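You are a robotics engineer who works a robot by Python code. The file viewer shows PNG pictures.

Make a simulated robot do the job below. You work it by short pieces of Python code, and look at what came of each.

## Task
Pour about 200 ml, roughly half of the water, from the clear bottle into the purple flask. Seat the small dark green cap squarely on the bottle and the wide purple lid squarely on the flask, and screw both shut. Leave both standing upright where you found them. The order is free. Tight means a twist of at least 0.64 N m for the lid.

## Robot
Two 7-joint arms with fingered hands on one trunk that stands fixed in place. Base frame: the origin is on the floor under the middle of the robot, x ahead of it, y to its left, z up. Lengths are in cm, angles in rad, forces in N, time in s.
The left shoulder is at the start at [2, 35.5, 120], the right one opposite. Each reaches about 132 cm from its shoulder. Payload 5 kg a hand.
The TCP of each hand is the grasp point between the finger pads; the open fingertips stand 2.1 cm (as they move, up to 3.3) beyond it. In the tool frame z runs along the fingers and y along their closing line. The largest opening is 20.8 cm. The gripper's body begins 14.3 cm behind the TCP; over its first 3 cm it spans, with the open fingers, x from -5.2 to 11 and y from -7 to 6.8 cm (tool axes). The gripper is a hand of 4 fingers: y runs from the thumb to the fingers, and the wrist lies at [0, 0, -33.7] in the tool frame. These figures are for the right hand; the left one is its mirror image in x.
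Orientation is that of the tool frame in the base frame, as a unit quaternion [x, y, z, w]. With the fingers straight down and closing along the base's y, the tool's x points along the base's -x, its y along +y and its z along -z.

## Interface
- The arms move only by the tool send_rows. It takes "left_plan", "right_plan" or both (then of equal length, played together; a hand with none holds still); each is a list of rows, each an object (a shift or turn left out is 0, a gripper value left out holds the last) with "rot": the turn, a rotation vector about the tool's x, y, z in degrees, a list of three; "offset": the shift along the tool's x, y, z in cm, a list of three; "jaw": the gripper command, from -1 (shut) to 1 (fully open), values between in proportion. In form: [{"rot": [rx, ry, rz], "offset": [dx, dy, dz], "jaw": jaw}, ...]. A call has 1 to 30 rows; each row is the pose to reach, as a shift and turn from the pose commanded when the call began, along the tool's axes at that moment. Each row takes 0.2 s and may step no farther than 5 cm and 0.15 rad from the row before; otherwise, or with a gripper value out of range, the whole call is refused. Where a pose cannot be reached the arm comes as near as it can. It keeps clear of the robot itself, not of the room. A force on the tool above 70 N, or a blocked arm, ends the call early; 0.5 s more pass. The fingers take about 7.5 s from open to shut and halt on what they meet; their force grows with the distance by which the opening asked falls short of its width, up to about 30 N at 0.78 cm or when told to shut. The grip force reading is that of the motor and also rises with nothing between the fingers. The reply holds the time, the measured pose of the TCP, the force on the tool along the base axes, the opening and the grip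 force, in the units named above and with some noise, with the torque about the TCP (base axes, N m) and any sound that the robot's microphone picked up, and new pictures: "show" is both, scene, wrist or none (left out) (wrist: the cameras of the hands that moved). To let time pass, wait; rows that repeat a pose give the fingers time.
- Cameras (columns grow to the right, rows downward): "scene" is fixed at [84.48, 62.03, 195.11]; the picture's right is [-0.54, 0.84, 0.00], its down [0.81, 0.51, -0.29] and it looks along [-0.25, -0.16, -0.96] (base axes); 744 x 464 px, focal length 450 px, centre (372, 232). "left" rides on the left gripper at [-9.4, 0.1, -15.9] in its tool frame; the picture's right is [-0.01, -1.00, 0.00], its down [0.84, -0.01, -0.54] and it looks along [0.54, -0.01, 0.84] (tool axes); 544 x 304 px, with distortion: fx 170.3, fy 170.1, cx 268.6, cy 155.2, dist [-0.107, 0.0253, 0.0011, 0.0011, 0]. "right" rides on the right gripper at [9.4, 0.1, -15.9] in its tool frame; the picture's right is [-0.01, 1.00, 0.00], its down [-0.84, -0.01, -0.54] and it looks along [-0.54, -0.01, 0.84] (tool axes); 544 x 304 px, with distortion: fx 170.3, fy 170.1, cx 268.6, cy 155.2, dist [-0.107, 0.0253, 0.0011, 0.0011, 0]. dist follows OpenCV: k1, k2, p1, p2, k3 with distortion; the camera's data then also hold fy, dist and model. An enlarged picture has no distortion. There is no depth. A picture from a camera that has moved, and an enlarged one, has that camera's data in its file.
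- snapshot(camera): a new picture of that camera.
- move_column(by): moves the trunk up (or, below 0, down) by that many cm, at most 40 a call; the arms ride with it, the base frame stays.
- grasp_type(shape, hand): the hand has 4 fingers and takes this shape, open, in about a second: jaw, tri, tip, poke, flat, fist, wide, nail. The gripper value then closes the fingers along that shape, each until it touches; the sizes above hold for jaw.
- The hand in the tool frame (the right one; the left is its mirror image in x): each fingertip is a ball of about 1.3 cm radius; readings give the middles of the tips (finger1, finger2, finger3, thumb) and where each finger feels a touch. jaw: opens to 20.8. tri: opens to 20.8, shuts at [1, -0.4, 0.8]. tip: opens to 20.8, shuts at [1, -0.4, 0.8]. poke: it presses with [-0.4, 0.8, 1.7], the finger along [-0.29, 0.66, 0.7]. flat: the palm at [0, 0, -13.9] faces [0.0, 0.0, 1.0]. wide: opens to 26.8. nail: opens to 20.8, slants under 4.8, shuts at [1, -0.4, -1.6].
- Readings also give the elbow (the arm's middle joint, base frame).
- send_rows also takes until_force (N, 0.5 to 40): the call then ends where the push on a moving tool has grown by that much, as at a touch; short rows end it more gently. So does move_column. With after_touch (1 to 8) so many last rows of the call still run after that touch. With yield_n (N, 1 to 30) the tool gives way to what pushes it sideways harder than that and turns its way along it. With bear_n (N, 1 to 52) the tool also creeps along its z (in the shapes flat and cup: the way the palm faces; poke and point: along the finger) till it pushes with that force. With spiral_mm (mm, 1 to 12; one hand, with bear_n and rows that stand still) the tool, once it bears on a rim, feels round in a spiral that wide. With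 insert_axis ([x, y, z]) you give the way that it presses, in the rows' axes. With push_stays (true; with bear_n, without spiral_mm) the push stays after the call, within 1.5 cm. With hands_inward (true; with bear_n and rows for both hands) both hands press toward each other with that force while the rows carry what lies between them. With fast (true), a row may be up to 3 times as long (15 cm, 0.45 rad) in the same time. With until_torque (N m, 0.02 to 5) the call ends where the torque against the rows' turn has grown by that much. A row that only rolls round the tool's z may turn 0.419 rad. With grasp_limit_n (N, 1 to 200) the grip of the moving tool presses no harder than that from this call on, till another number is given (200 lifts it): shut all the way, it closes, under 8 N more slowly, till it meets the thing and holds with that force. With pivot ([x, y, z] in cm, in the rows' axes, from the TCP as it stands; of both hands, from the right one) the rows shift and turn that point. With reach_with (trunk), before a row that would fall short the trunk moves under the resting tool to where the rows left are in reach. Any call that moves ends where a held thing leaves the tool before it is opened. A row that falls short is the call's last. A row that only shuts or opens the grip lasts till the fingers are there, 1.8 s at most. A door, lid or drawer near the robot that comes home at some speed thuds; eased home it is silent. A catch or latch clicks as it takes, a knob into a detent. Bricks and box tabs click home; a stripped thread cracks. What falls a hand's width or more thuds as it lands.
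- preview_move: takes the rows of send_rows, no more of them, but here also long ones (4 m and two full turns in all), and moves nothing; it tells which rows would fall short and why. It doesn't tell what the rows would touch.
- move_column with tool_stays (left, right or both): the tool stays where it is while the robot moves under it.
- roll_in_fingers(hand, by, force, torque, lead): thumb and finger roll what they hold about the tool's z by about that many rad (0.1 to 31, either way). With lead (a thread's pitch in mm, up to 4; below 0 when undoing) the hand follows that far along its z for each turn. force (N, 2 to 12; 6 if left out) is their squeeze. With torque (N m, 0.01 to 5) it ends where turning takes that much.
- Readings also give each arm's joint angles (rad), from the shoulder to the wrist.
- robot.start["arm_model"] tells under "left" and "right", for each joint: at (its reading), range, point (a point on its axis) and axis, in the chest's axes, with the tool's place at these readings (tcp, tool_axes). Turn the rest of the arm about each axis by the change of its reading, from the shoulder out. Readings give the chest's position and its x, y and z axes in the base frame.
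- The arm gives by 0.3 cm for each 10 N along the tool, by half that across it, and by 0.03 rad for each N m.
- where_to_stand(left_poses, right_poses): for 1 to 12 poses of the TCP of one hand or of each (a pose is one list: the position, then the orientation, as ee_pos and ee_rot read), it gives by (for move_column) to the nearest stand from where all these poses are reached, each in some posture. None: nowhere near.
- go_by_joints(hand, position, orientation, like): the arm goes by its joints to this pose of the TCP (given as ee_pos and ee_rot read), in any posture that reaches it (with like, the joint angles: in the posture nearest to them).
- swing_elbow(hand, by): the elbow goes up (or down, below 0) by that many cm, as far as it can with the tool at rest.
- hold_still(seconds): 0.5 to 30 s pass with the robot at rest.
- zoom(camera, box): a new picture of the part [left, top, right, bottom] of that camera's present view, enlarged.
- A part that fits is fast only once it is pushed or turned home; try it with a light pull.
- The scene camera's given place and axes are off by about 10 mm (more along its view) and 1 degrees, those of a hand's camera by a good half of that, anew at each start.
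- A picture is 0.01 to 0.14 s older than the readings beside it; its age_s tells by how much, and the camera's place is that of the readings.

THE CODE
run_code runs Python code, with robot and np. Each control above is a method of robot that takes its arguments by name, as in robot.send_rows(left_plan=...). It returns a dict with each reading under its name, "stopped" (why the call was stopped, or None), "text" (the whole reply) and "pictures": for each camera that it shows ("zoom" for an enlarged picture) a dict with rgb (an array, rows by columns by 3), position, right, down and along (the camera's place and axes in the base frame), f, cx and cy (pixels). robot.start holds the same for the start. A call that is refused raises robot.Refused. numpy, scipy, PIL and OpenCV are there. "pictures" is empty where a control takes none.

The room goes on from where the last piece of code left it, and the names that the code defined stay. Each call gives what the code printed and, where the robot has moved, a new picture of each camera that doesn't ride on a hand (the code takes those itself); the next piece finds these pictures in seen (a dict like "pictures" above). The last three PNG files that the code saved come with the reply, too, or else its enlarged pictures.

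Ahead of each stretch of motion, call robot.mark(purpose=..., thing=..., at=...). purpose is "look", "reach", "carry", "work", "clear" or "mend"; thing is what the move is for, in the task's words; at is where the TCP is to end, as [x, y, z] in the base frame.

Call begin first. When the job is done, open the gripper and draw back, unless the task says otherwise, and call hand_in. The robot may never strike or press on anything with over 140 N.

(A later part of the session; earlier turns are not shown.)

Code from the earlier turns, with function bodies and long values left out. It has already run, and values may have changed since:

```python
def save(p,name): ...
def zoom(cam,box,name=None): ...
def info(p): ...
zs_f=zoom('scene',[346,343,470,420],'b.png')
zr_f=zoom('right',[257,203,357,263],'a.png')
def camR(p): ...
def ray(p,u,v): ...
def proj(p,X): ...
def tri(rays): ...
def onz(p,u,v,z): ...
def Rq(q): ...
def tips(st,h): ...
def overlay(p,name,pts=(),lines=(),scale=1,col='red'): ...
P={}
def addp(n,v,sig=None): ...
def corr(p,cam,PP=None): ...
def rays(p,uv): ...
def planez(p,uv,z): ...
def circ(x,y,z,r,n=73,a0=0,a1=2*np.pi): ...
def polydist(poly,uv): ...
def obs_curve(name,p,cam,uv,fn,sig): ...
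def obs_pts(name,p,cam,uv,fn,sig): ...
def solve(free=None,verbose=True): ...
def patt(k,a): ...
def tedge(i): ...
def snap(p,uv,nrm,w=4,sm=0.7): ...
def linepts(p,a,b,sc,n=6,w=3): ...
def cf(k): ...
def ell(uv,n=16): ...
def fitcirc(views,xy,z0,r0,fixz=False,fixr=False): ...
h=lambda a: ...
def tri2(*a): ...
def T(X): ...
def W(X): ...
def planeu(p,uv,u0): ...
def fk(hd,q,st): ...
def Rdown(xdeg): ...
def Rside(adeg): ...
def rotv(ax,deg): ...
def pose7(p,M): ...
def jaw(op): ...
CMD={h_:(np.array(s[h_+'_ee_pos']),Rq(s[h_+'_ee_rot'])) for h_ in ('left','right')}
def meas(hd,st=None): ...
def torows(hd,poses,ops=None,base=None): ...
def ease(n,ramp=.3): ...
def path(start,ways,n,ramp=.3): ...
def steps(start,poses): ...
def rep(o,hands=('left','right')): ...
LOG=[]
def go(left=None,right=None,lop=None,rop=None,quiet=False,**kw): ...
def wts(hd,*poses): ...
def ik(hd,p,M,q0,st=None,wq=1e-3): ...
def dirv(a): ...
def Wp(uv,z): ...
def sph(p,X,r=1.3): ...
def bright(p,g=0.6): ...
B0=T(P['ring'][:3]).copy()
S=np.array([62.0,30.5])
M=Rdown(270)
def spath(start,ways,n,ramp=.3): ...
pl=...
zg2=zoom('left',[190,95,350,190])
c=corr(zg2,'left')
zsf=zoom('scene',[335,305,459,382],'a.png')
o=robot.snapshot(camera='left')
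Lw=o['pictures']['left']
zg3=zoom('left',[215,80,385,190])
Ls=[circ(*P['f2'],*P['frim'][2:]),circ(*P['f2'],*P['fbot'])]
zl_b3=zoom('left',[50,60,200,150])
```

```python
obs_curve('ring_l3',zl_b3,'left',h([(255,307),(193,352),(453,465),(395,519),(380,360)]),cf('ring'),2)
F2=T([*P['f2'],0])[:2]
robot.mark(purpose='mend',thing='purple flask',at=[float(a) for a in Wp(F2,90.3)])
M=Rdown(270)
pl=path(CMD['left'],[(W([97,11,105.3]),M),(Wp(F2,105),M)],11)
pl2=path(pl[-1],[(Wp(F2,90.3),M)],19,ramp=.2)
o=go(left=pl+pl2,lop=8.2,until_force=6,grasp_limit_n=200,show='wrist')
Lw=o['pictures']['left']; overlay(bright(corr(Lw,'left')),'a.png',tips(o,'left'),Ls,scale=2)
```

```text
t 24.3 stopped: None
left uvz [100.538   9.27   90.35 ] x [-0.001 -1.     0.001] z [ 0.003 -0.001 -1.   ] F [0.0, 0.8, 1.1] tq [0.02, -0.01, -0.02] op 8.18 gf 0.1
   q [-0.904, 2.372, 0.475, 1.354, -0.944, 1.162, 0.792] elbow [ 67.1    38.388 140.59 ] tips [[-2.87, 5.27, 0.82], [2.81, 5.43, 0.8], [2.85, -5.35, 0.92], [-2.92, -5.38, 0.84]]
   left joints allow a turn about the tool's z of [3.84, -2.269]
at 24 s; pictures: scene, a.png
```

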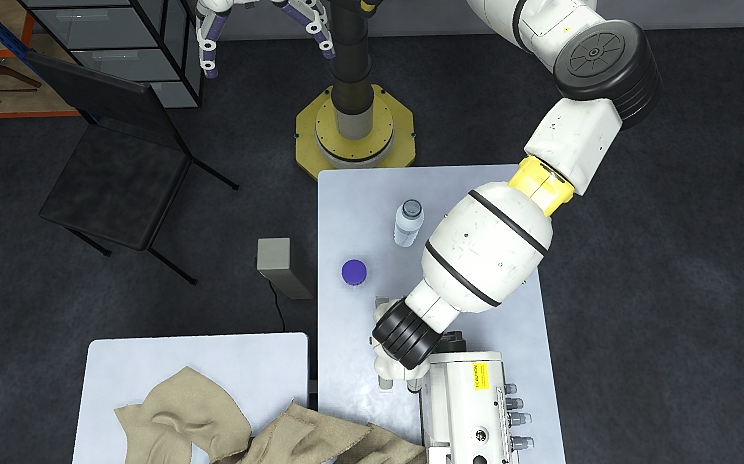

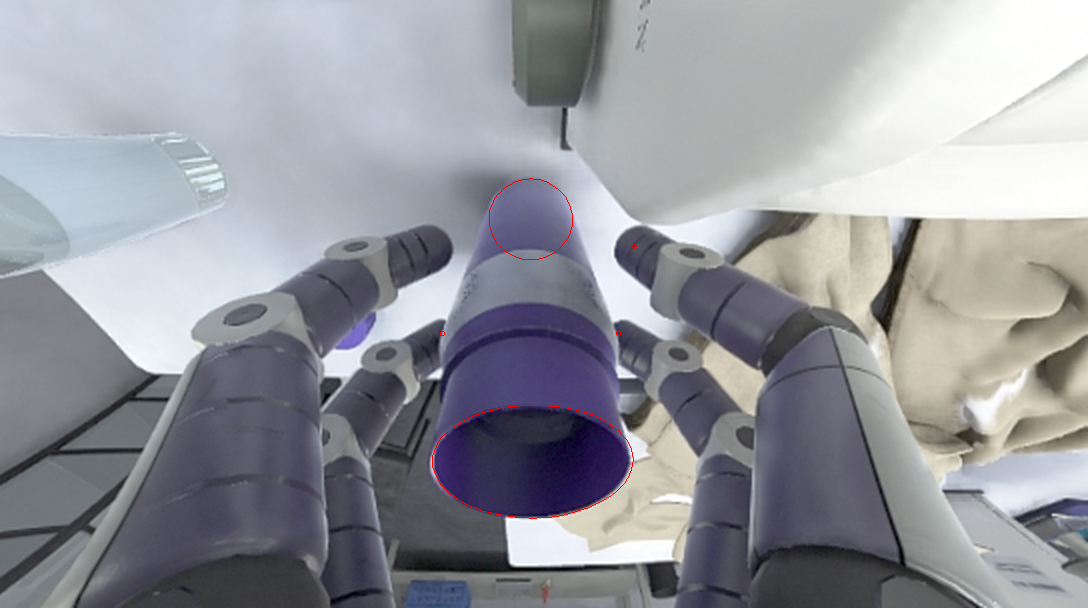

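```python
o=go(left=[CMD['left']]*4,lop=0,show='wrist')
za=zoom('left',[170,130,370,280]); overlay(bright(corr(za,'left')),'a.png',lines=Ls,scale=2)
if len(o.get('left_touch',[]))>=4:
    robot.mark(purpose='carry',thing='purple flask',at=[float(a) for a in Wp(S,90.3)])
    pl=path(CMD['left'],[(Wp(F2+[-0.5,0],91.6),M)],4)
    o=go(left=pl+[pl[-1]]*6,show='wrist')
    zb=zoom('left',[170,130,370,280]); overlay(bright(corr(zb,'left')),'b.png',scale=2)
```

```text
t 26.6 stopped: None
left uvz [100.453   9.305  90.31 ] x [-0.001 -1.     0.   ] z [ 0.  0. -1.] F [0.0, -0.5, 0.3] tq [0.0, 0.0, -0.01] op 4.6 gf 29.6
   q [-0.904, 2.372, 0.475, 1.358, -0.944, 1.161, 0.792] elbow [ 67.1    38.388 140.59 ] tips [[-2.95, 3.65, 0.79], [2.91, 3.49, 0.83], [2.88, -3.44, 0.84], [-2.99, -3.52, 0.85]]
   left_mean force [-0.2, -0.08, -0.04]
   left_touch [[-2.55, 2.72, 0.71], [2.51, 2.66, 0.76], [2.36, -2.6, 0.84], [-2.47, -2.7, 0.76]]
   right_mean force [-0.15, -0.12, -0.03]
   left joints allow a turn about the tool's z of [3.84, -2.269]
t 28.7 stopped: None
left uvz [100.063   9.197  91.6  ] x [-0.001 -1.     0.001] z [ 0.003 -0.001 -1.   ] F [0.6, 0.4, -1.9] tq [0.0, -0.01, -0.01] op 4.6 gf 30.3
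   q [-0.88, 2.37, 0.469, 1.372, -0.942, 1.173, 0.799] elbow [ 67.43  39.01 141.48] tips [[-2.95, 3.65, 0.79], [2.91, 3.49, 0.83], [2.88, -3.44, 0.84], [-2.99, -3.52, 0.85]]
   left_mean force [0.01, 0.03, -2.06]
   left_touch [[-2.6, 2.85, 0.87], [2.53, 2.77, 0.88], [2.39, -2.54, 0.8], [-2.51, -2.67, 0.84]]
   right_mean force [0.11, 0.0, -0.23]
   left joints allow a turn about the tool's z of [3.84, -2.269]
at 29 s; pictures: scene, a.png, b.png
```

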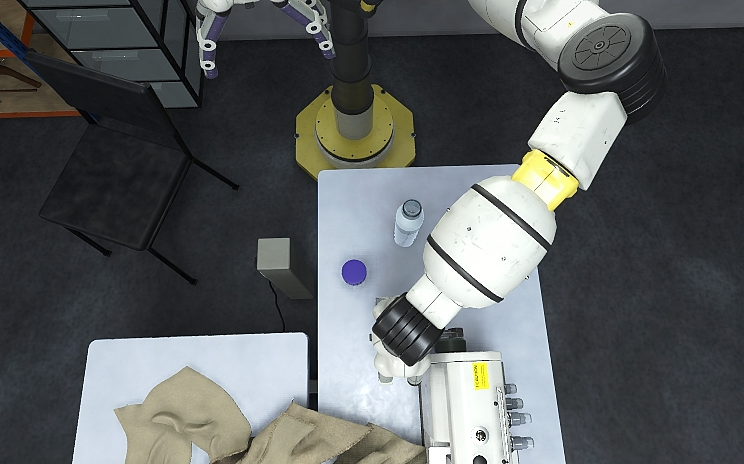

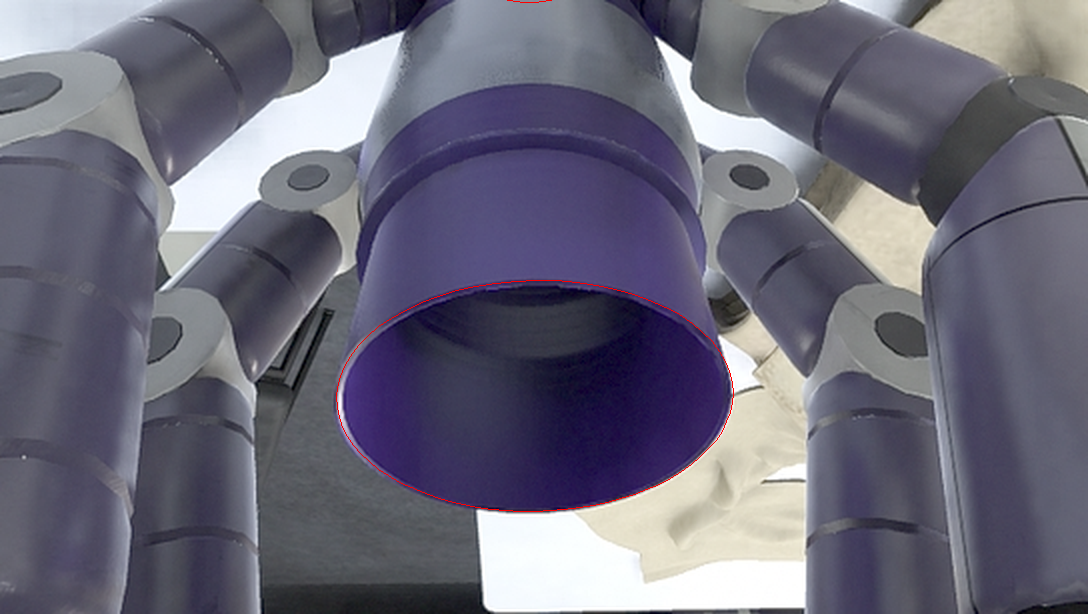

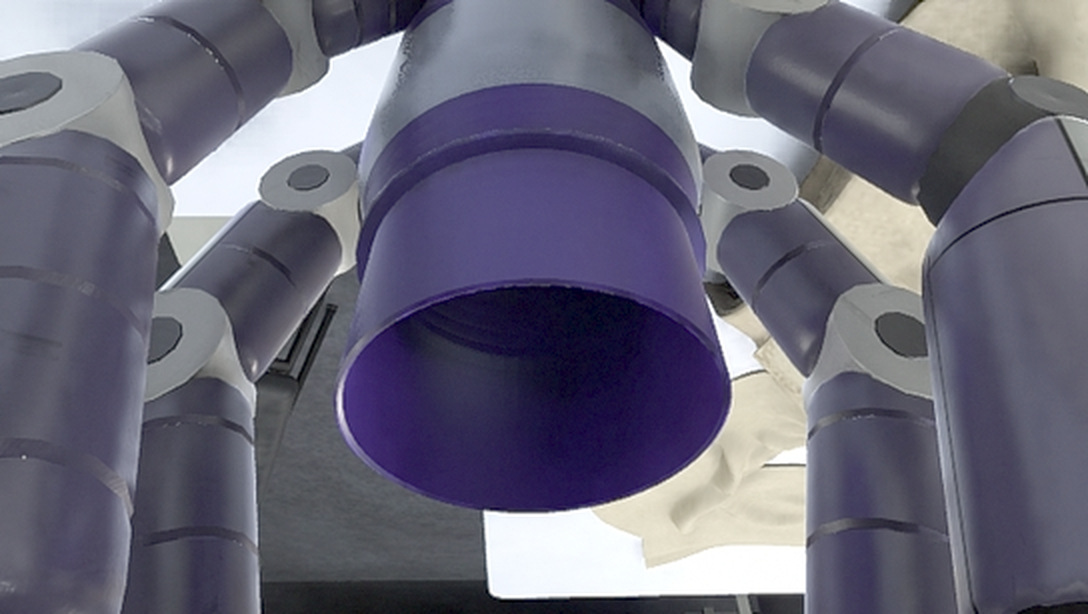

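```python
S=np.array([62.5,31.0])
pl=path(CMD['left'],[(W([91,11.5,92.8]),M),(W([85.5,23,93]),M),(W([75,30,93]),M),(Wp(S,91.0),M)],22)
print(steps(CMD['left'],pl))
pv=robot.preview_move(left_plan=torows('left',pl+[(Wp(S,89.5),M),(Wp(S,106),M)]))['text']; print(pv)
if pv.startswith('every'):
    o=go(left=pl)
    if not o['stopped']:
        o=go(left=path(CMD['left'],[(Wp(S,90.05),M)],6,ramp=.1),until_force=2.5,show='wrist')
    zb=zoom('left',[170,130,370,280]); Sw=Wp(S,0)[:2]
    overlay(bright(corr(zb,'left')),'b.png',lines=[circ(*Sw,*P['frim'][2:])],scale=2)
```

```text
(np.float64(3.17), 0.0)
every row is in reach
left fingertips at the last pose, as now bent (base frame): [[29.3, 61.2, 105.3], [32.7, 56.5, 105.3], [38.4, 60.4, 105.3], [35.2, 65.3, 105.3]]
t 33.6 stopped: None
left uvz [62.562 30.938 91.07 ] x [-0.001 -1.     0.   ] z [ 0.  0. -1.] F [0.8, -0.1, -3.5] tq [-0.05, -0.01, -0.01] op 4.6 gf 30.0
   q [0.368, 2.136, -0.553, 2.435, -1.299, 1.105, 1.145] elbow [ 41.505  67.867 145.04 ] tips [[-2.95, 3.65, 0.79], [2.91, 3.49, 0.83], [2.86, -3.33, 0.65], [-2.99, -3.52, 0.85]]
   left_touch [[-2.51, 2.95, 0.74], [2.49, 2.71, 0.8], [2.43, -2.67, 0.77], [-2.5, -2.69, 0.77]]
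   left joints allow a turn about the tool's z of [4.189, -2.094]
t 35.4 stopped: stopped in row 6 (left hand): the force on the tool changed by as much as was asked; the commanded pose now lies on the row's line, as far along as the tool got
left uvz [62.559 30.88  90.35 ] x [-0.001 -1.    -0.002] z [-0.001  0.002 -1.   ] F [0.0, -0.1, -1.9] tq [0.03, -0.01, -0.01] op 4.58 gf 30.2
   q [0.358, 2.126, -0.559, 2.433, -1.314, 1.1, 1.152] elbow [ 42.241  67.968 144.63 ] tips [[-2.95, 3.65, 0.79], [2.91, 3.49, 0.83], [2.86, -3.33, 0.65], [-2.99, -3.52, 0.85]]
   left_touch [[-2.46, 2.96, 0.82], [2.43, 2.7, 0.74], [2.43, -2.6, 0.71], [-2.52, -2.71, 0.79]]
   left joints allow a turn about the tool's z of [4.189, -2.094]
   stopped in row 6 (left hand) the force on the tool changed by as much as was asked; the commanded pose now lies on the row's line, as far along as the tool got
at 35 s; pictures: scene, b.png
```

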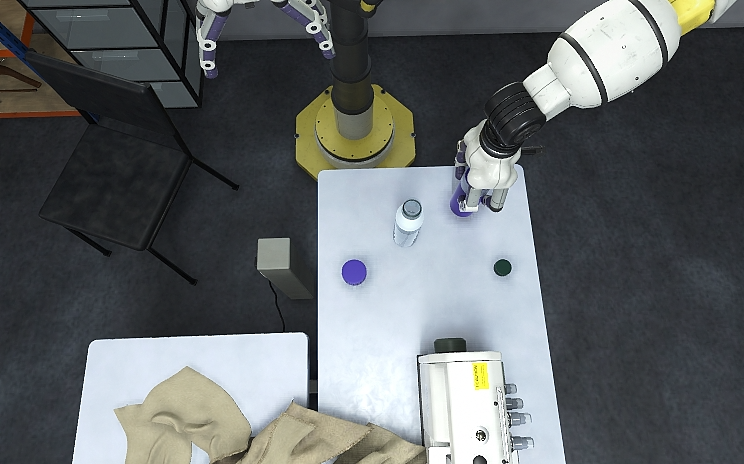

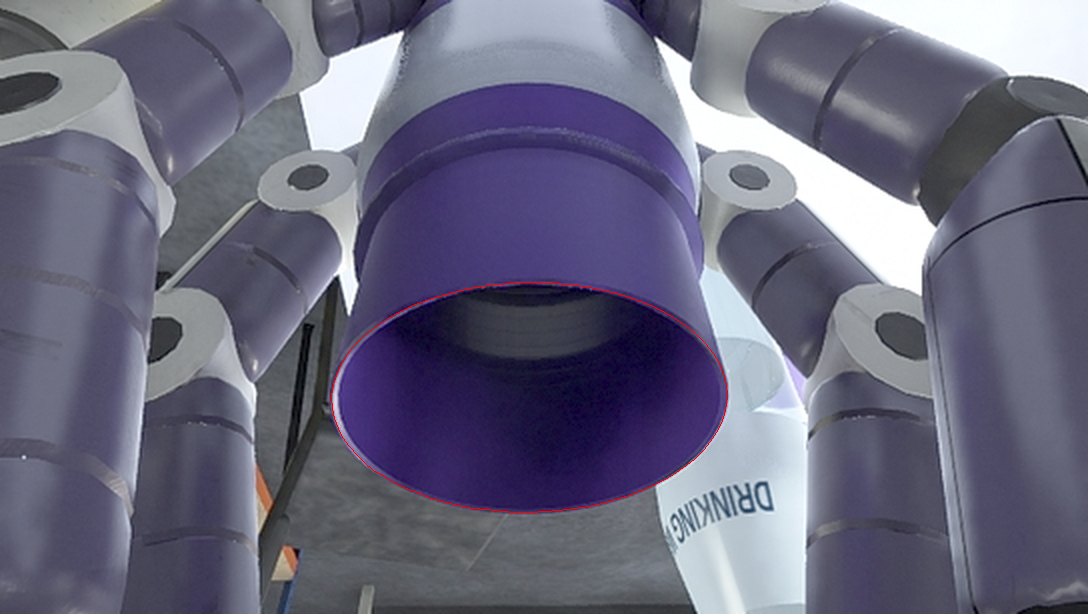

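```python
robot.mark(purpose='clear',thing='purple flask',at=[float(a) for a in W([81,41,108])])
CMD['left']=(Wp(S,90.33),M)
o=go(left=[CMD['left']],lop=8.0)
pl=path(CMD['left'],[(Wp(S,103.3),M),(Wp(S+[3,1.6],107),M),(W([81,41,108]),M)],19); print(steps(CMD['left'],pl)); print(np.array([T(p) for p,_ in pl]))
if o['left_opening']>7.5:
    o=go(left=pl,show='wrist')
    Lw=o['pictures']['left']; Ls=[circ(*Sw,*P['frim'][2:]),circ(*Sw,*P['fbot']),circ(*P['ring']),circ(*P['cap']),circ(*P['lid'])]
    overlay(corr(Lw,'left'),'a.png',lines=Ls,scale=2)
    zs2=zoom('scene',[375,150,535,250]); overlay(corr(zs2,'scene'),'b.png',lines=Ls,scale=1.5)
```

```text
t 36.6 stopped: None
left uvz [62.441 30.973 90.21 ] x [-0.001 -1.    -0.003] z [ 0.001  0.003 -1.   ] F [0.2, -0.2, -0.6] tq [-0.02, 0.01, 0.0] op 8.15 gf 0.1
   q [0.361, 2.129, -0.564, 2.436, -1.314, 1.096, 1.15] elbow [ 42.034  68.073 144.87 ] tips [[-2.9, 5.29, 0.79], [2.82, 5.31, 0.8], [2.91, -5.3, 0.86], [-2.98, -5.27, 0.88]]
   left_mean force [0.29, -0.44, -0.1]
   right_mean force [0.21, -0.06, -0.1]
   left joints allow a turn about the tool's z of [4.189, -2.094]
(np.float64(2.75), 0.0)
[[ 62.5    31.     90.72 ]
 [ 62.5    31.     91.84 ]
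 [ 62.5    31.     93.554]
 [ 62.5    31.     95.665]
 [ 62.5    31.     97.956]
 [ 62.5    31.    100.223]
 [ 62.5    31.    102.345]
 [ 62.81   31.165 104.441]
 [ 64.458  32.043 106.462]
 [ 66.217  32.984 107.124]
 [ 67.964  33.924 107.377]
 [ 69.828  34.93  107.582]
 [ 71.816  36.005 107.742]
 [ 73.933  37.153 107.861]
 [ 76.065  38.311 107.938]
 [ 78.023  39.377 107.979]
 [ 79.607  40.24  107.996]
 [ 80.641  40.804 108.   ]
 [ 81.     41.    108.   ]]
t 40.7 stopped: None
left uvz [ 81.281  41.104 108.17 ] x [-0.001 -1.     0.001] z [-0.006 -0.001 -1.   ] F [0.4, -0.7, -0.9] tq [0.01, 0.0, -0.03] op 8.12 gf 0.1
   q [0.349, 2.114, -0.36, 1.855, -1.068, 1.473, 0.668] elbow [ 42.627  67.63  144.62 ] tips [[-2.9, 5.29, 0.79], [2.82, 5.31, 0.8], [2.91, -5.3, 0.86], [-2.98, -5.27, 0.88]]
   left joints allow a turn about the tool's z of [3.84, -2.618]
at 41 s; pictures: scene, a.png, b.png
```

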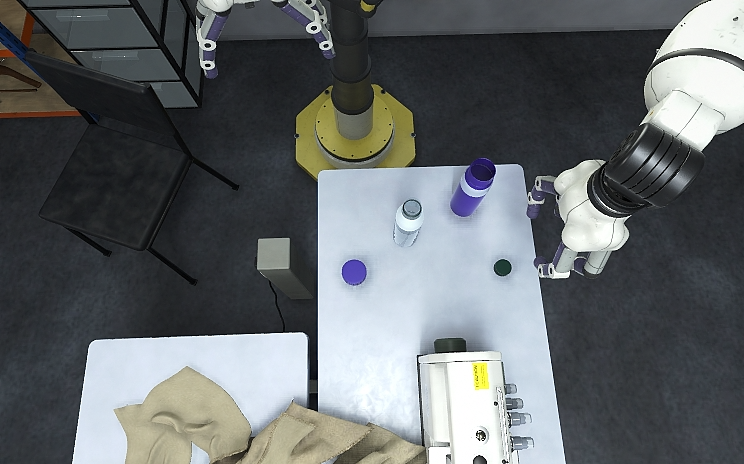

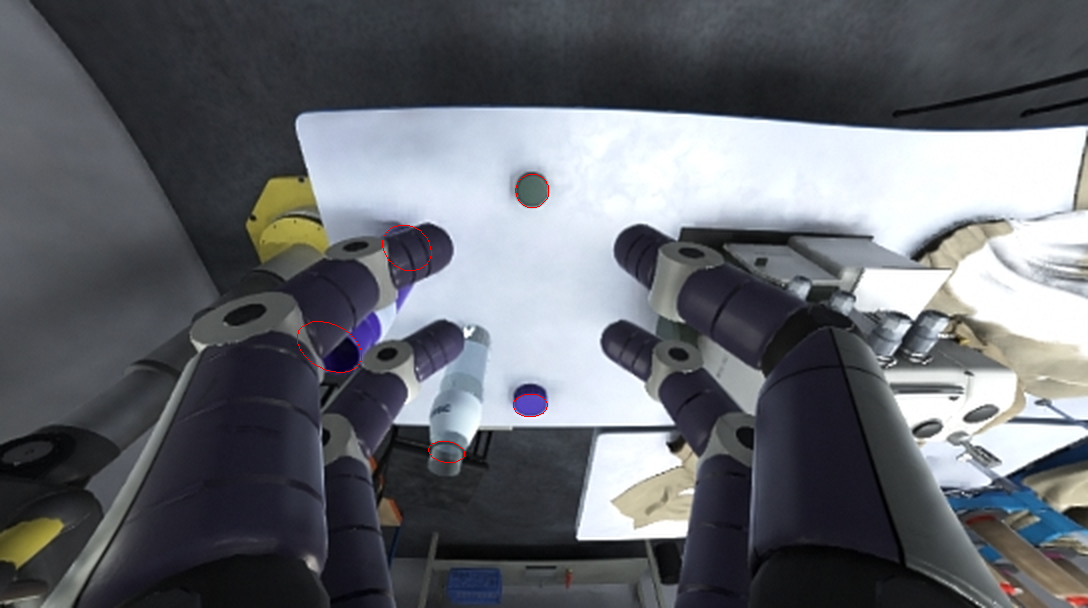

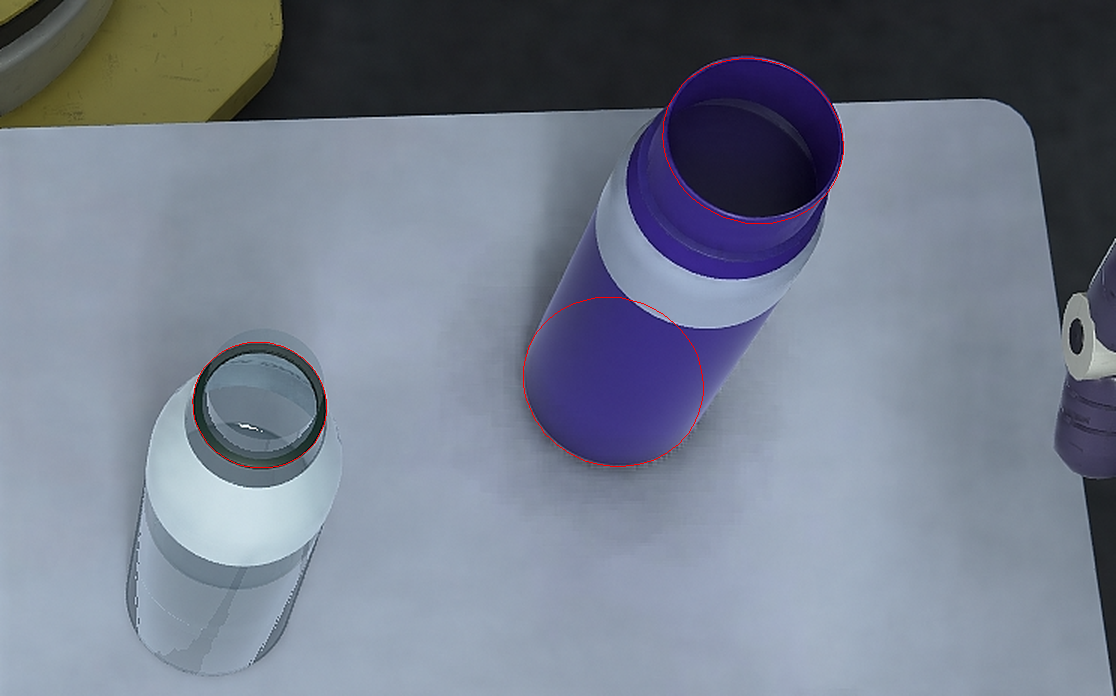

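```python
Bt=T(P['ring'][:3])[:2]; aB=35; zB=88.3
robot.mark(purpose='reach',thing='clear bottle',at=[float(a) for a in Wp(Bt-0.6*dirv(aB),zB)])
pre=(Wp(Bt-10*dirv(aB),zB+0.5),Rside(aB))
pl=path(CMD['right'],[pre],26); print(steps(CMD['right'],pl))
pv=robot.preview_move(right_plan=torows('right',pl+[(Wp(Bt,zB),Rside(aB))]))['text']; print(pv)
if pv.startswith('every'):
    o=go(right=pl,rop=9.6,show='wrist')
    Rw=o['pictures']['right']; overlay(corr(Rw,'right'),'a.png',tips(o,'right'),Ls,scale=2)
    zr1=zoom('right',[190,0,350,110]); zr2=zoom('right',[170,80,370,200])
    overlay(corr(zr1,'right'),'b.png',lines=Ls,scale=2);overlay(corr(zr2,'right'),'c.png',lines=Ls,scale=2)
```

```text
(np.float64(2.16), 0.139)
every row is in reach
right fingertips at the last pose, as now bent (base frame): [[61.7, 48.5, 91.2], [61.7, 48.5, 85.4], [40.0, 56.6, 85.4], [39.8, 56.5, 91.2]]
t 46.4 stopped: None
right uvz [62.741  8.138 88.61 ] x [0.003 0.004 1.   ] z [ 0.816  0.578 -0.005] F [0.9, 0.1, 0.2] tq [0.02, -0.04, 0.01] op 9.59 gf 0.1
   q [0.66, 0.075, -1.421, 1.854, -0.293, -0.447, 2.505] elbow [  7.529 -48.442  79.98 ] tips [[2.96, 6.12, 0.71], [-2.87, 6.07, 0.83], [-2.87, -6.15, 0.8], [2.9, -6.09, 0.84]]
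   right joints allow a turn about the tool's z of [2.269, -3.316]
at 46 s; pictures: scene, a.png, b.png, c.png
```

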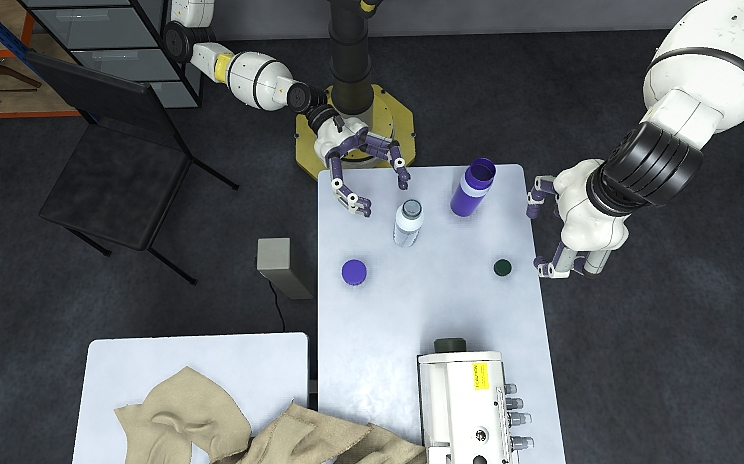

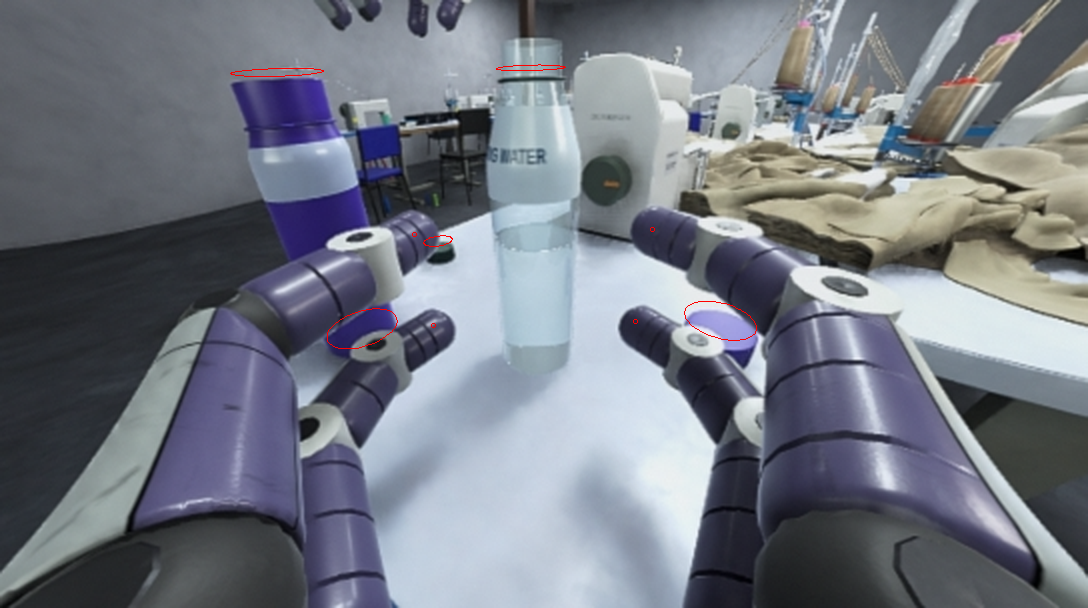

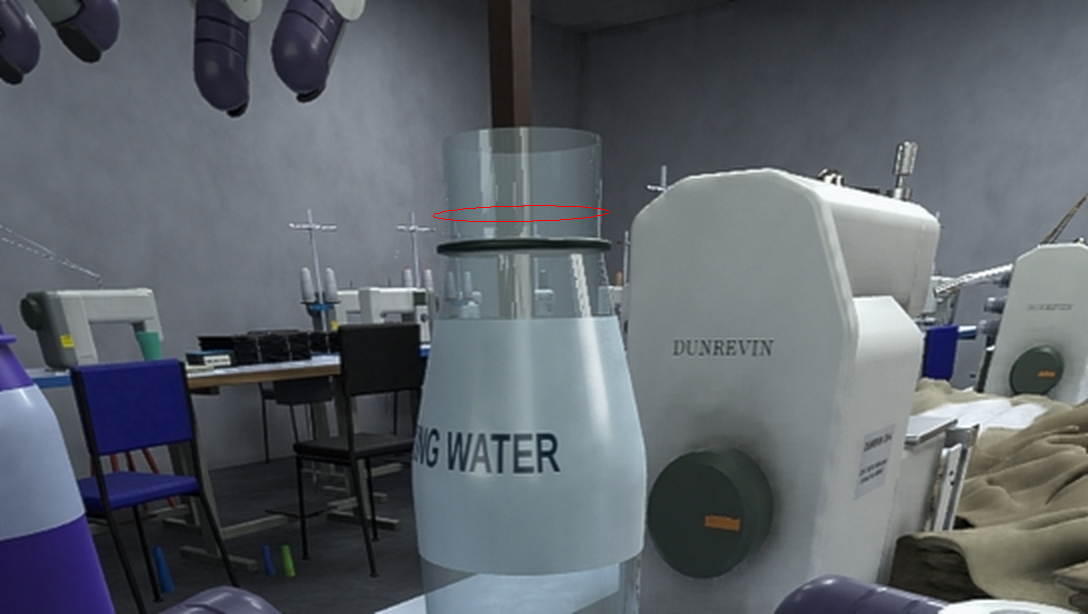

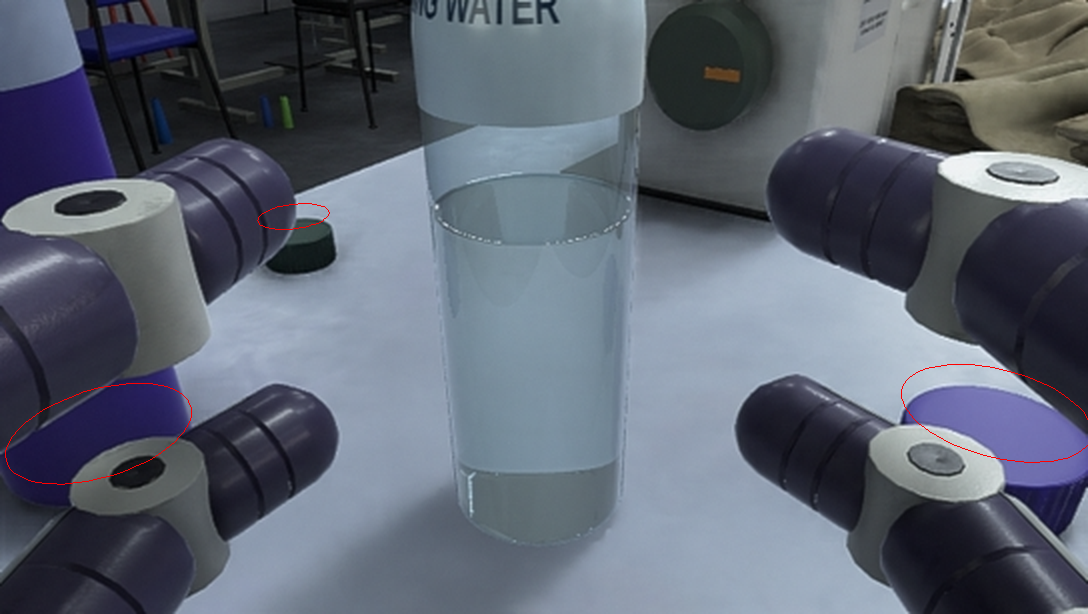

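```python
oR1=o
zr3=zoom('right',[95,15,205,110]); overlay(corr(zr3,'right'),'a.png',lines=Ls,scale=2)
zl4=zoom('left',[235,75,297,112]); overlay(corr(zl4,'left'),'b.png',lines=Ls,scale=2)
zl5=zoom('left',[180,155,320,245]); overlay(corr(zl5,'left'),'c.png',lines=Ls,scale=2)
print(info(zl4),info(Lw))
```

```text
{'position': array([ 38.1 ,  87.56, 124.06]), 'right': array([ 0.816,  0.578, -0.001]), 'down': array([ 0.487, -0.687,  0.539]), 'along': array([ 0.311, -0.44 , -0.842]), 'f': 1333.0, 'cx': 293.5, 'cy': 648.2, 'age_s': 0.036, '_R': array([[ 0.816,  0.487,  0.311],
       [ 0.578, -0.687, -0.44 ],
       [-0.001,  0.539, -0.842]])} {'position': array([ 38.26,  87.6 , 124.05]), 'right': array([ 0.815,  0.579, -0.006]), 'down': array([ 0.49 , -0.685,  0.539]), 'along': array([ 0.308, -0.442, -0.842]), 'f': 170.3, 'cx': 268.6, 'cy': 155.2, 'fy': 170.1, 'dist': array([-0.107,  0.025,  0.001,  0.001,  0.   ]), 'model': 'radial', 'age_s': 0.048, '_R': array([[ 0.815,  0.49 ,  0.308],
       [ 0.579, -0.685, -0.442],
       [-0.006,  0.539, -0.842]])}
at 46 s; pictures: a.png, b.png, c.png
```

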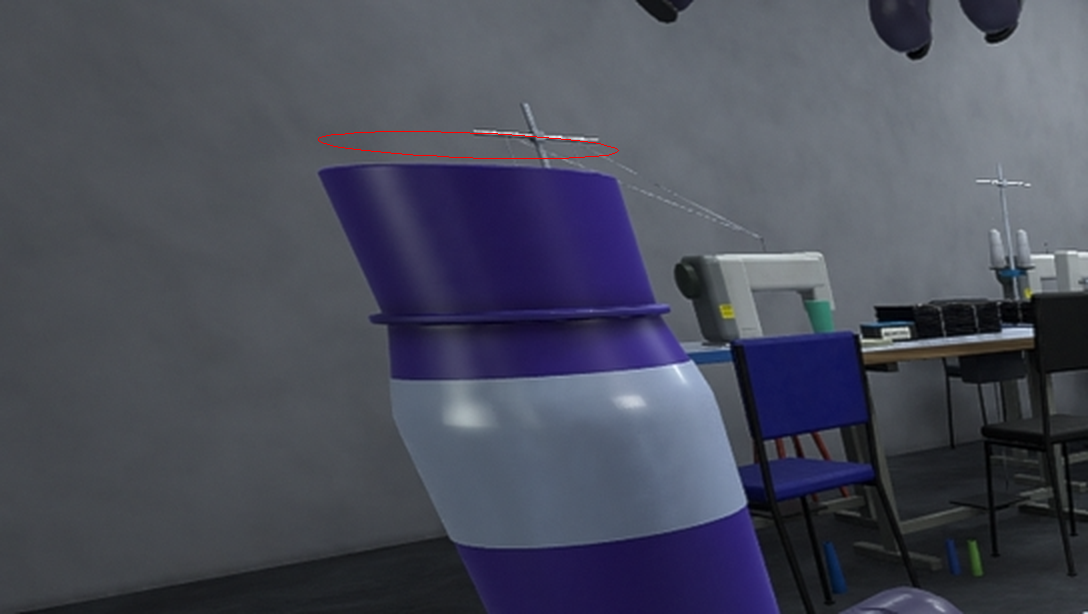

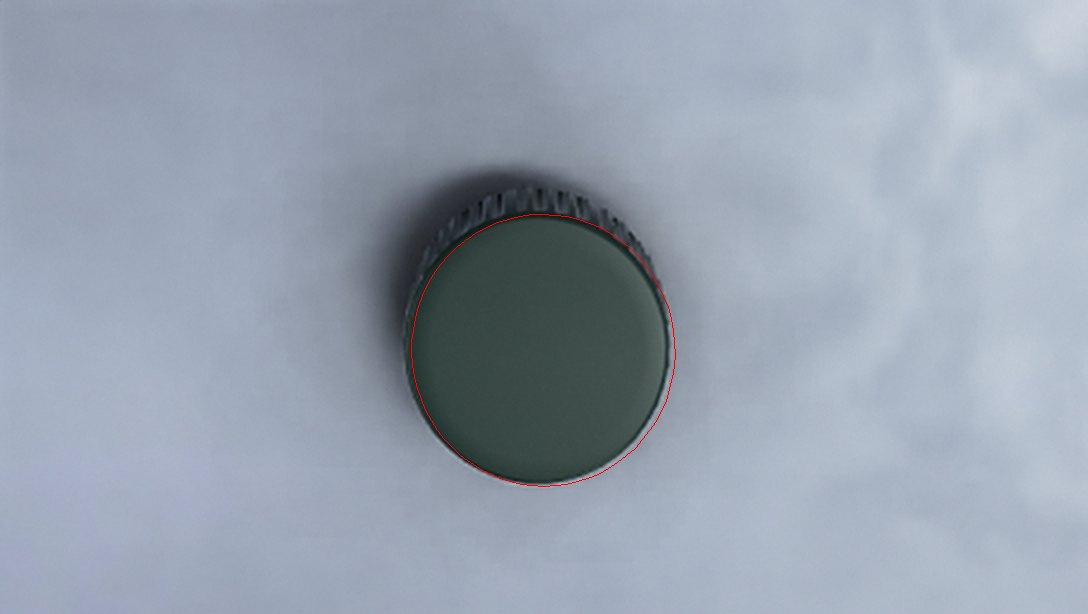

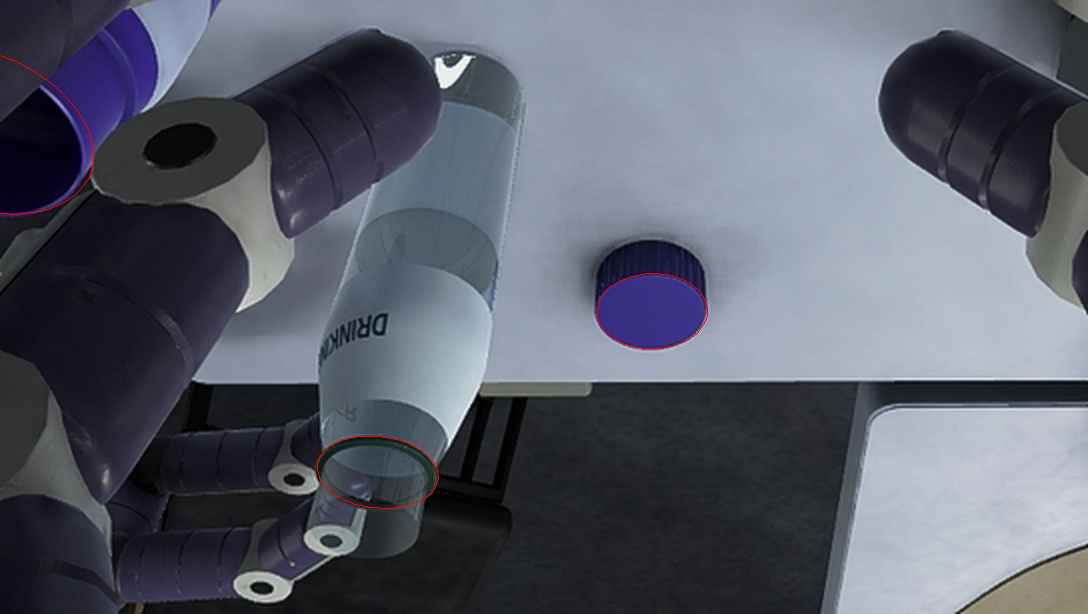

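```python
addp('f3',Sw)
f3r=lambda PP:circ(*PP['f3'],*PP['frim'][2:])
obs_curve('f3_r',zr3,'right',h([(318,173),(400,163),(500,165),(580,171),(618,180)]),f3r,1.2)
obs_curve('f3_s',zs2,'scene',np.array([(748,56),(664,130),(843,147),(758,221),(690,188),(818,86)])/1.5,f3r,1.2)
obs_curve('f3b_s',zs2,'scene',np.array([(524,375),(617,466),(550,437),(680,443)])/1.5,lambda PP:circ(*PP['f3'],*PP['fbot']),1.5)
obs_curve('f3_l',zb,'left',h([(530,282),(331,398),(727,396),(528,513)]),f3r,2)
obs_curve('ring_r2',zr1,'right',h([(437,249),(612,246),(525,239)]),cf('ring'),1.2)
obs_curve('lid_r2',zr2,'right',h([(903,407),(960,385),(1040,485),(1005,389)]),cf('lid'),1.2)
obs_curve('cap_r2',zr2,'right',h([(305,218),(333,229),(300,243)]),cf('cap'),1.2)
obs_curve('cap_l4',zl4,'left',h([(537,212),(404,350),(669,350),(537,484)]),cf('cap'),2)
obs_curve('lid_l5',zl5,'left',h([(652,274),(595,312),(707,310),(650,349)]),cf('lid'),1.2)
obs_curve('ring_l5',zl5,'left',h([(375,437),(317,468),(438,476),(380,508)]),cf('ring'),1.2)
solve()
for k in ('ring','lid','cap','frim','mb','table'): print(k,T(P[k][:3]))
print(T([*P['f3'],0]))
c=corr(zr2,'right')
overlay(c,'b.png',tips(oR1,'right'),[sph(c,X) for X in tips(oR1,'right')]+[circ(*P['lid']),circ(*P['cap']),circ(*P['f3'],*P['fbot'])],scale=2)
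zr4=zoom('right',[220,12,315,66]); overlay(zr4,'a.png',scale=2)
zr5=zoom('right',[195,105,345,192]); overlay(zr5,'c.png',scale=2)
```

```text
scene [-0.46   0.484 -1.016 -0.005  0.007 -0.   ] +- [0.097 0.122 0.133 0.001 0.001 0.001]
left [ 0.028 -0.445  0.498 -0.007  0.013  0.009] +- [0.039 0.088 0.071 0.001 0.    0.001]
right [ 0.117  0.281  0.754 -0.003 -0.002  0.007] +- [0.083 0.059 0.115 0.001 0.001 0.001]
small [16.102 16.021 -0.   ] +- [0.022 0.182 0.001]
big [27.536  4.71   0.053] +- [0.048 0.219 0.002]
table [47.074 20.086 75.992  0.601 59.827] +- [0.056 0.061 0.074 0.001 0.064]
ring [50.555 51.666 98.802  2.203] +- [0.028 0.044 0.081 0.012]
lid [66.923 45.68  78.811  3.269] +- [0.032 0.049 0.074 0.016]
cap [44.295 78.745 78.017  2.169] +- [0.03  0.032 0.105 0.015]
frim [83.321 71.091 99.85   3.012] +- [0.033 0.046 0.097 0.01 ]
mb [76.275 70.773 76.542] +- [0.076 0.079 0.221]
caut [ 73.682  78.944 103.424] +- [0.094 0.104 0.23 ]
sight [ 84.467  86.479 103.843] +- [0.097 0.12  0.247]
f2 [77.594 64.554] +- [0.044 0.055]
fbot [76.489  3.672] +- [0.163 0.033]
f3 [33.907 60.93 ] +- [0.037 0.049]
[('smscene', 0.29), ('bgscene', 0.26), ('smleft', 0.13), ('bgleft', 0.16), ('smright', 0.24), ('bgright', 0.24), ('t0scene', 0.32), ('t1scene', 0.3), ('t2scene', 0.39), ('t0left', 0.63), ('t1left', 0.34), ('t2left', 0.38), ('t0right', 0.41), ('t1right', 0.3), ('ring_s', 0.73), ('ring_r', 0.52), ('ring_l', 0.25), ('lid_s', 0.5), ('lid_r', 0.56), ('lid_l', 0.64), ('cap_s', 0.56), ('cap_l', 0.52), ('frim_s', 0.48), ('frim_r', 0.5), ('mb_s', 0.16), ('mb_r', 0.05), ('frim_l', 0.57), ('ring_l2', 0.53), ('t0_l2', 0.09), ('t1_l2', 1.54), ('cauts', 0.2), ('cautr', 0.39), ('cautl', 0.09), ('sights', 0.17), ('sightr', 0.08), ('sightl', 0.23), ('frim_l3', 0.76), ('fb_s', 0.48), ('fb_r',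 0.28), ('f2_s', 0.83), ('f2b_s', 0.42), ('f2_l', 0.42), ('f2b_l', 0.73), ('mb_l', 0.25), ('ring_l3', 1.07), ('f3_r', 0.49), ('f3_s', 0.81), ('f3b_s', 0.12), ('f3_l', 0.41), ('ring_r2', 0.69), ('lid_r2', 0.64), ('cap_r2', 0.81), ('cap_l4', 0.85), ('lid_l5', 0.47), ('ring_l5', 0.23)]
ring [70.927 13.95  98.802]
lid [81.026 -0.254 78.811]
cap [81.103 39.813 78.017]
frim [108.933  11.402  99.85 ]
mb [102.946  15.131  76.542]
table [ 50.173 -10.106  75.992]
[62.453 31.013  0.   ]
at 46 s; pictures: b.png, a.png, c.png
```

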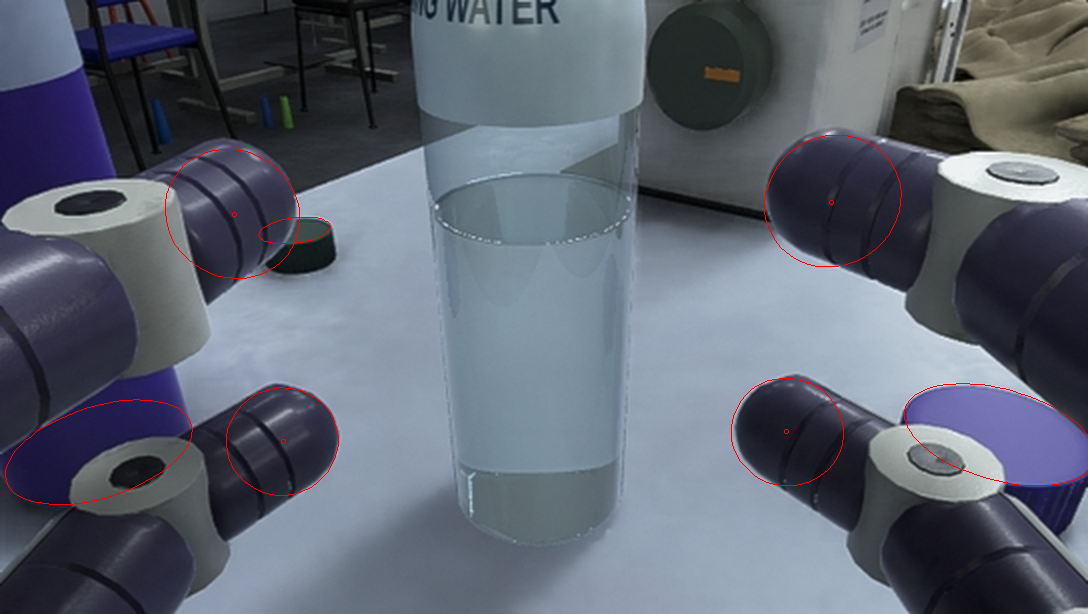

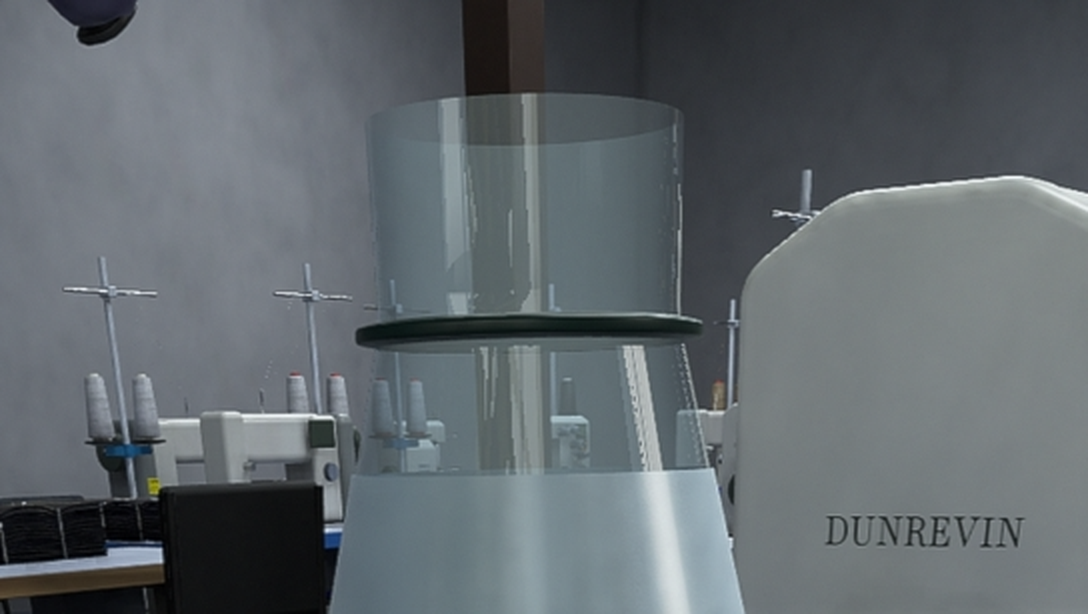

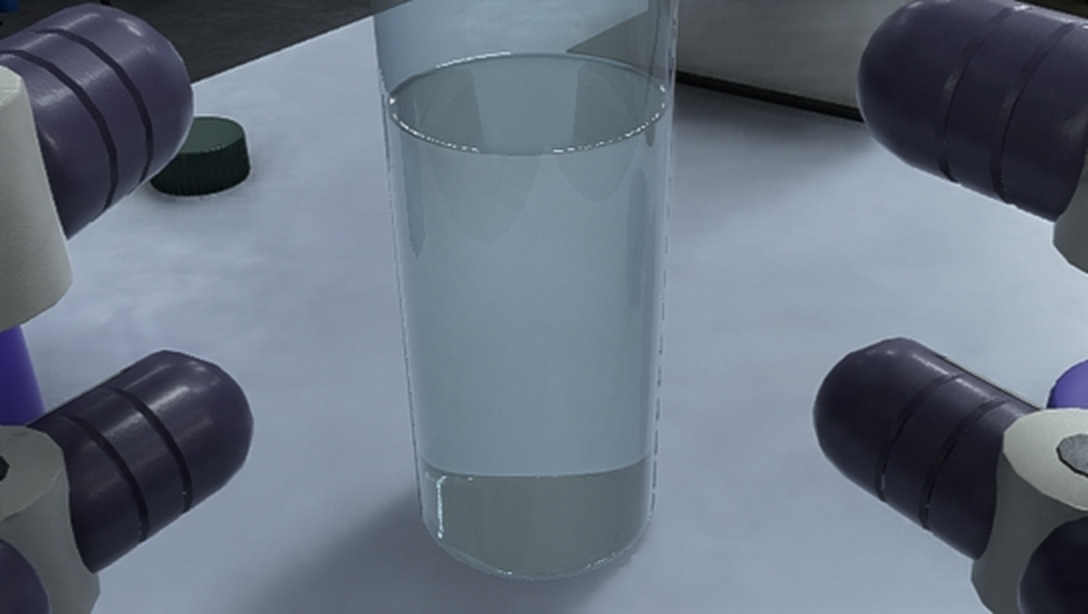

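```python
B=P['ring'][:2]; Bt=T(P['ring'][:3])[:2]; B0=T(P['ring'][:3]).copy(); F0=T(P['frim'][:3]).copy(); S=T([*P['f3'],0])[:2]
def sil(p,cam,uv,xy):
    o_,d=rays(corr(p,cam),uv); t=((xy-o_[:2])*d[:,:2]).sum(1)/(d[:,:2]**2).sum(1); X=o_+d*t[:,None]
    return np.c_[np.linalg.norm(X[:,:2]-xy,axis=1),X[:,2]]
print(sil(zr4,'right',h([(364,122),(685,115),(378,315),(680,310),(375,352),(686,348),(352,474),(713,468),(332,605),(740,605)]),B))
print(sil(zr1,'right',h([(422,390),(632,385),(415,450),(643,440),(413,490),(646,490),(419,555),(643,550)]),B))
print(sil(zr5,'right',h([(373,10),(679,10),(385,150),(672,150),(400,300),(663,300),(418,490),(653,490)]),B))
print('lip',fitcirc([(zr4,'right',h([(364,122),(685,115),(525,93),(525,145)]))],B,101,2))
print('water',fitcirc([(zr5,'right',h([(388,105),(668,100),(530,52),(530,154)]))],B,88,3.2))
print('water bottom',fitcirc([(zr5,'right',h([(423,515),(648,515),(540,578),(470,563),(610,561)]))],B,76.3,3.2,fixr=True))
print('flask',sil(zr3,'right',h([(318,173),(618,180),(382,310),(654,300),(369,319),(671,309),(388,330),(662,322),(391,378),(692,362),(393,420),(715,400),(450,538),(748,505),(485,605),(777,605)]),P['f3']))
```

```text
[[  1.947 100.831]
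 [  1.88  100.829]
 [  1.928  98.971]
 [  1.862  98.952]
 [  1.995  98.592]
 [  1.947  98.561]
 [  2.398  97.296]
 [  2.329  97.272]
 [  2.796  95.808]
 [  2.745  95.698]]
[[ 2.877 95.685]
 [ 2.797 95.69 ]
 [ 3.21  94.23 ]
 [ 3.157 94.351]
 [ 3.37  93.201]
 [ 3.308 93.058]
 [ 3.376 91.4  ]
 [ 3.306 91.394]]
[[ 3.321 90.328]
 [ 3.285 90.177]
 [ 3.35  87.127]
 [ 3.281 86.961]
 [ 3.332 83.151]
 [ 3.24  82.967]
 [ 3.333 77.082]
 [ 3.215 76.869]]
lip (array([100.823,   1.917]), 0.98)
water (array([88.127,  3.167]), 0.41)
water bottom (array([76.34,  3.2 ]), 0.77)
flask [[ 2.993 99.826]
 [ 3.017 99.805]
 [ 2.973 97.134]
 [ 2.963 97.156]
 [ 3.298 96.959]
 [ 3.305 96.933]
 [ 3.035 96.713]
 [ 2.986 96.634]
 [ 3.407 95.689]
 [ 3.416 95.636]
 [ 3.754 94.769]
 [ 3.704 94.645]
 [ 3.747 91.862]
 [ 3.732 91.728]
 [ 3.687 90.015]
 [ 3.692 88.617]]
at 46 s; pictures: none, as the robot has not moved
```

```python
pz=np.array([76.0,93.0,94.3,95.7,97.3,98.6,98.85,100.82])-76; pr=np.array([3.33,3.33,3.18,2.8,2.36,1.97,1.9,1.9])
def segA(r,d):
    x=np.clip(d/r,-1,1); return r*r*(np.arccos(x)-x*np.sqrt(1-x*x))
def keep(tilt,head=0,wall=0.13,prof=None):
    zz=np.linspace(0.3,24.82,600); r=(np.interp(zz,pz,pr)-wall) if prof is None else prof(zz)
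    t=np.radians(tilt); lev=zz[-1]*np.cos(t)-r[-1]*np.sin(t)+head
    d=(zz*np.cos(t)-lev)/np.sin(t); return float(np.trapezoid(segA(r,d),zz))
for t in (60,66,68,70,72,74,76,78,80,81,82,83,84,85,86,88,90): print(t,round(keep(t)),round(keep(t,.2)),round(keep(t,.5)),'cyl',round(keep(t,prof=lambda z:z*0+3.2)))
zB=87.8
gB=(Wp(Bt-0.7*dirv(aB),zB),Rside(aB))
o=go(right=path(CMD['right'],[gB],9),rop=8.4,show='wrist')
Rw=o['pictures']['right']; overlay(corr(Rw,'right'),'a.png',tips(o,'right'),[circ(*P['ring']),circ(*B,88.13,3.17)],scale=2)
zs3=zoom('scene',[345,160,505,260]); overlay(corr(zs3,'scene'),'b.png',tips(o,'right'),lines=[circ(*P['ring'])],scale=1.5)
```

```text
60 636 643 653 cyl 611
66 610 619 633 cyl 558
68 597 608 623 cyl 534
70 582 594 612 cyl 506
72 564 578 597 cyl 472
74 540 556 579 cyl 430
76 510 529 555 cyl 376
78 470 492 524 cyl 314
80 416 441 479 cyl 249
81 385 412 451 cyl 217
82 354 381 421 cyl 185
83 322 349 390 cyl 154
84 289 316 358 cyl 124
85 257 284 325 cyl 96
86 224 251 292 cyl 70
88 162 187 227 cyl 25
90 104 127 164 cyl 0
t 48.7 stopped: None
right uvz [70.137 13.357 87.99 ] x [0.001 0.001 1.   ] z [ 0.816  0.578 -0.002] F [-0.8, 0.8, -0.2] tq [0.01, 0.0, -0.05] op 8.38 gf 0.0
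   q [0.677, -0.091, -1.401, 1.614, -0.309, -0.37, 2.513] elbow [ 12.744 -41.542  81.17 ] tips [[2.91, 5.53, 0.79], [-2.9, 5.45, 0.8], [-2.86, -5.45, 0.84], [2.86, -5.53, 0.81]]
   right joints allow a turn about the tool's z of [1.92, -2.618]
at 49 s; pictures: scene, a.png, b.png
```

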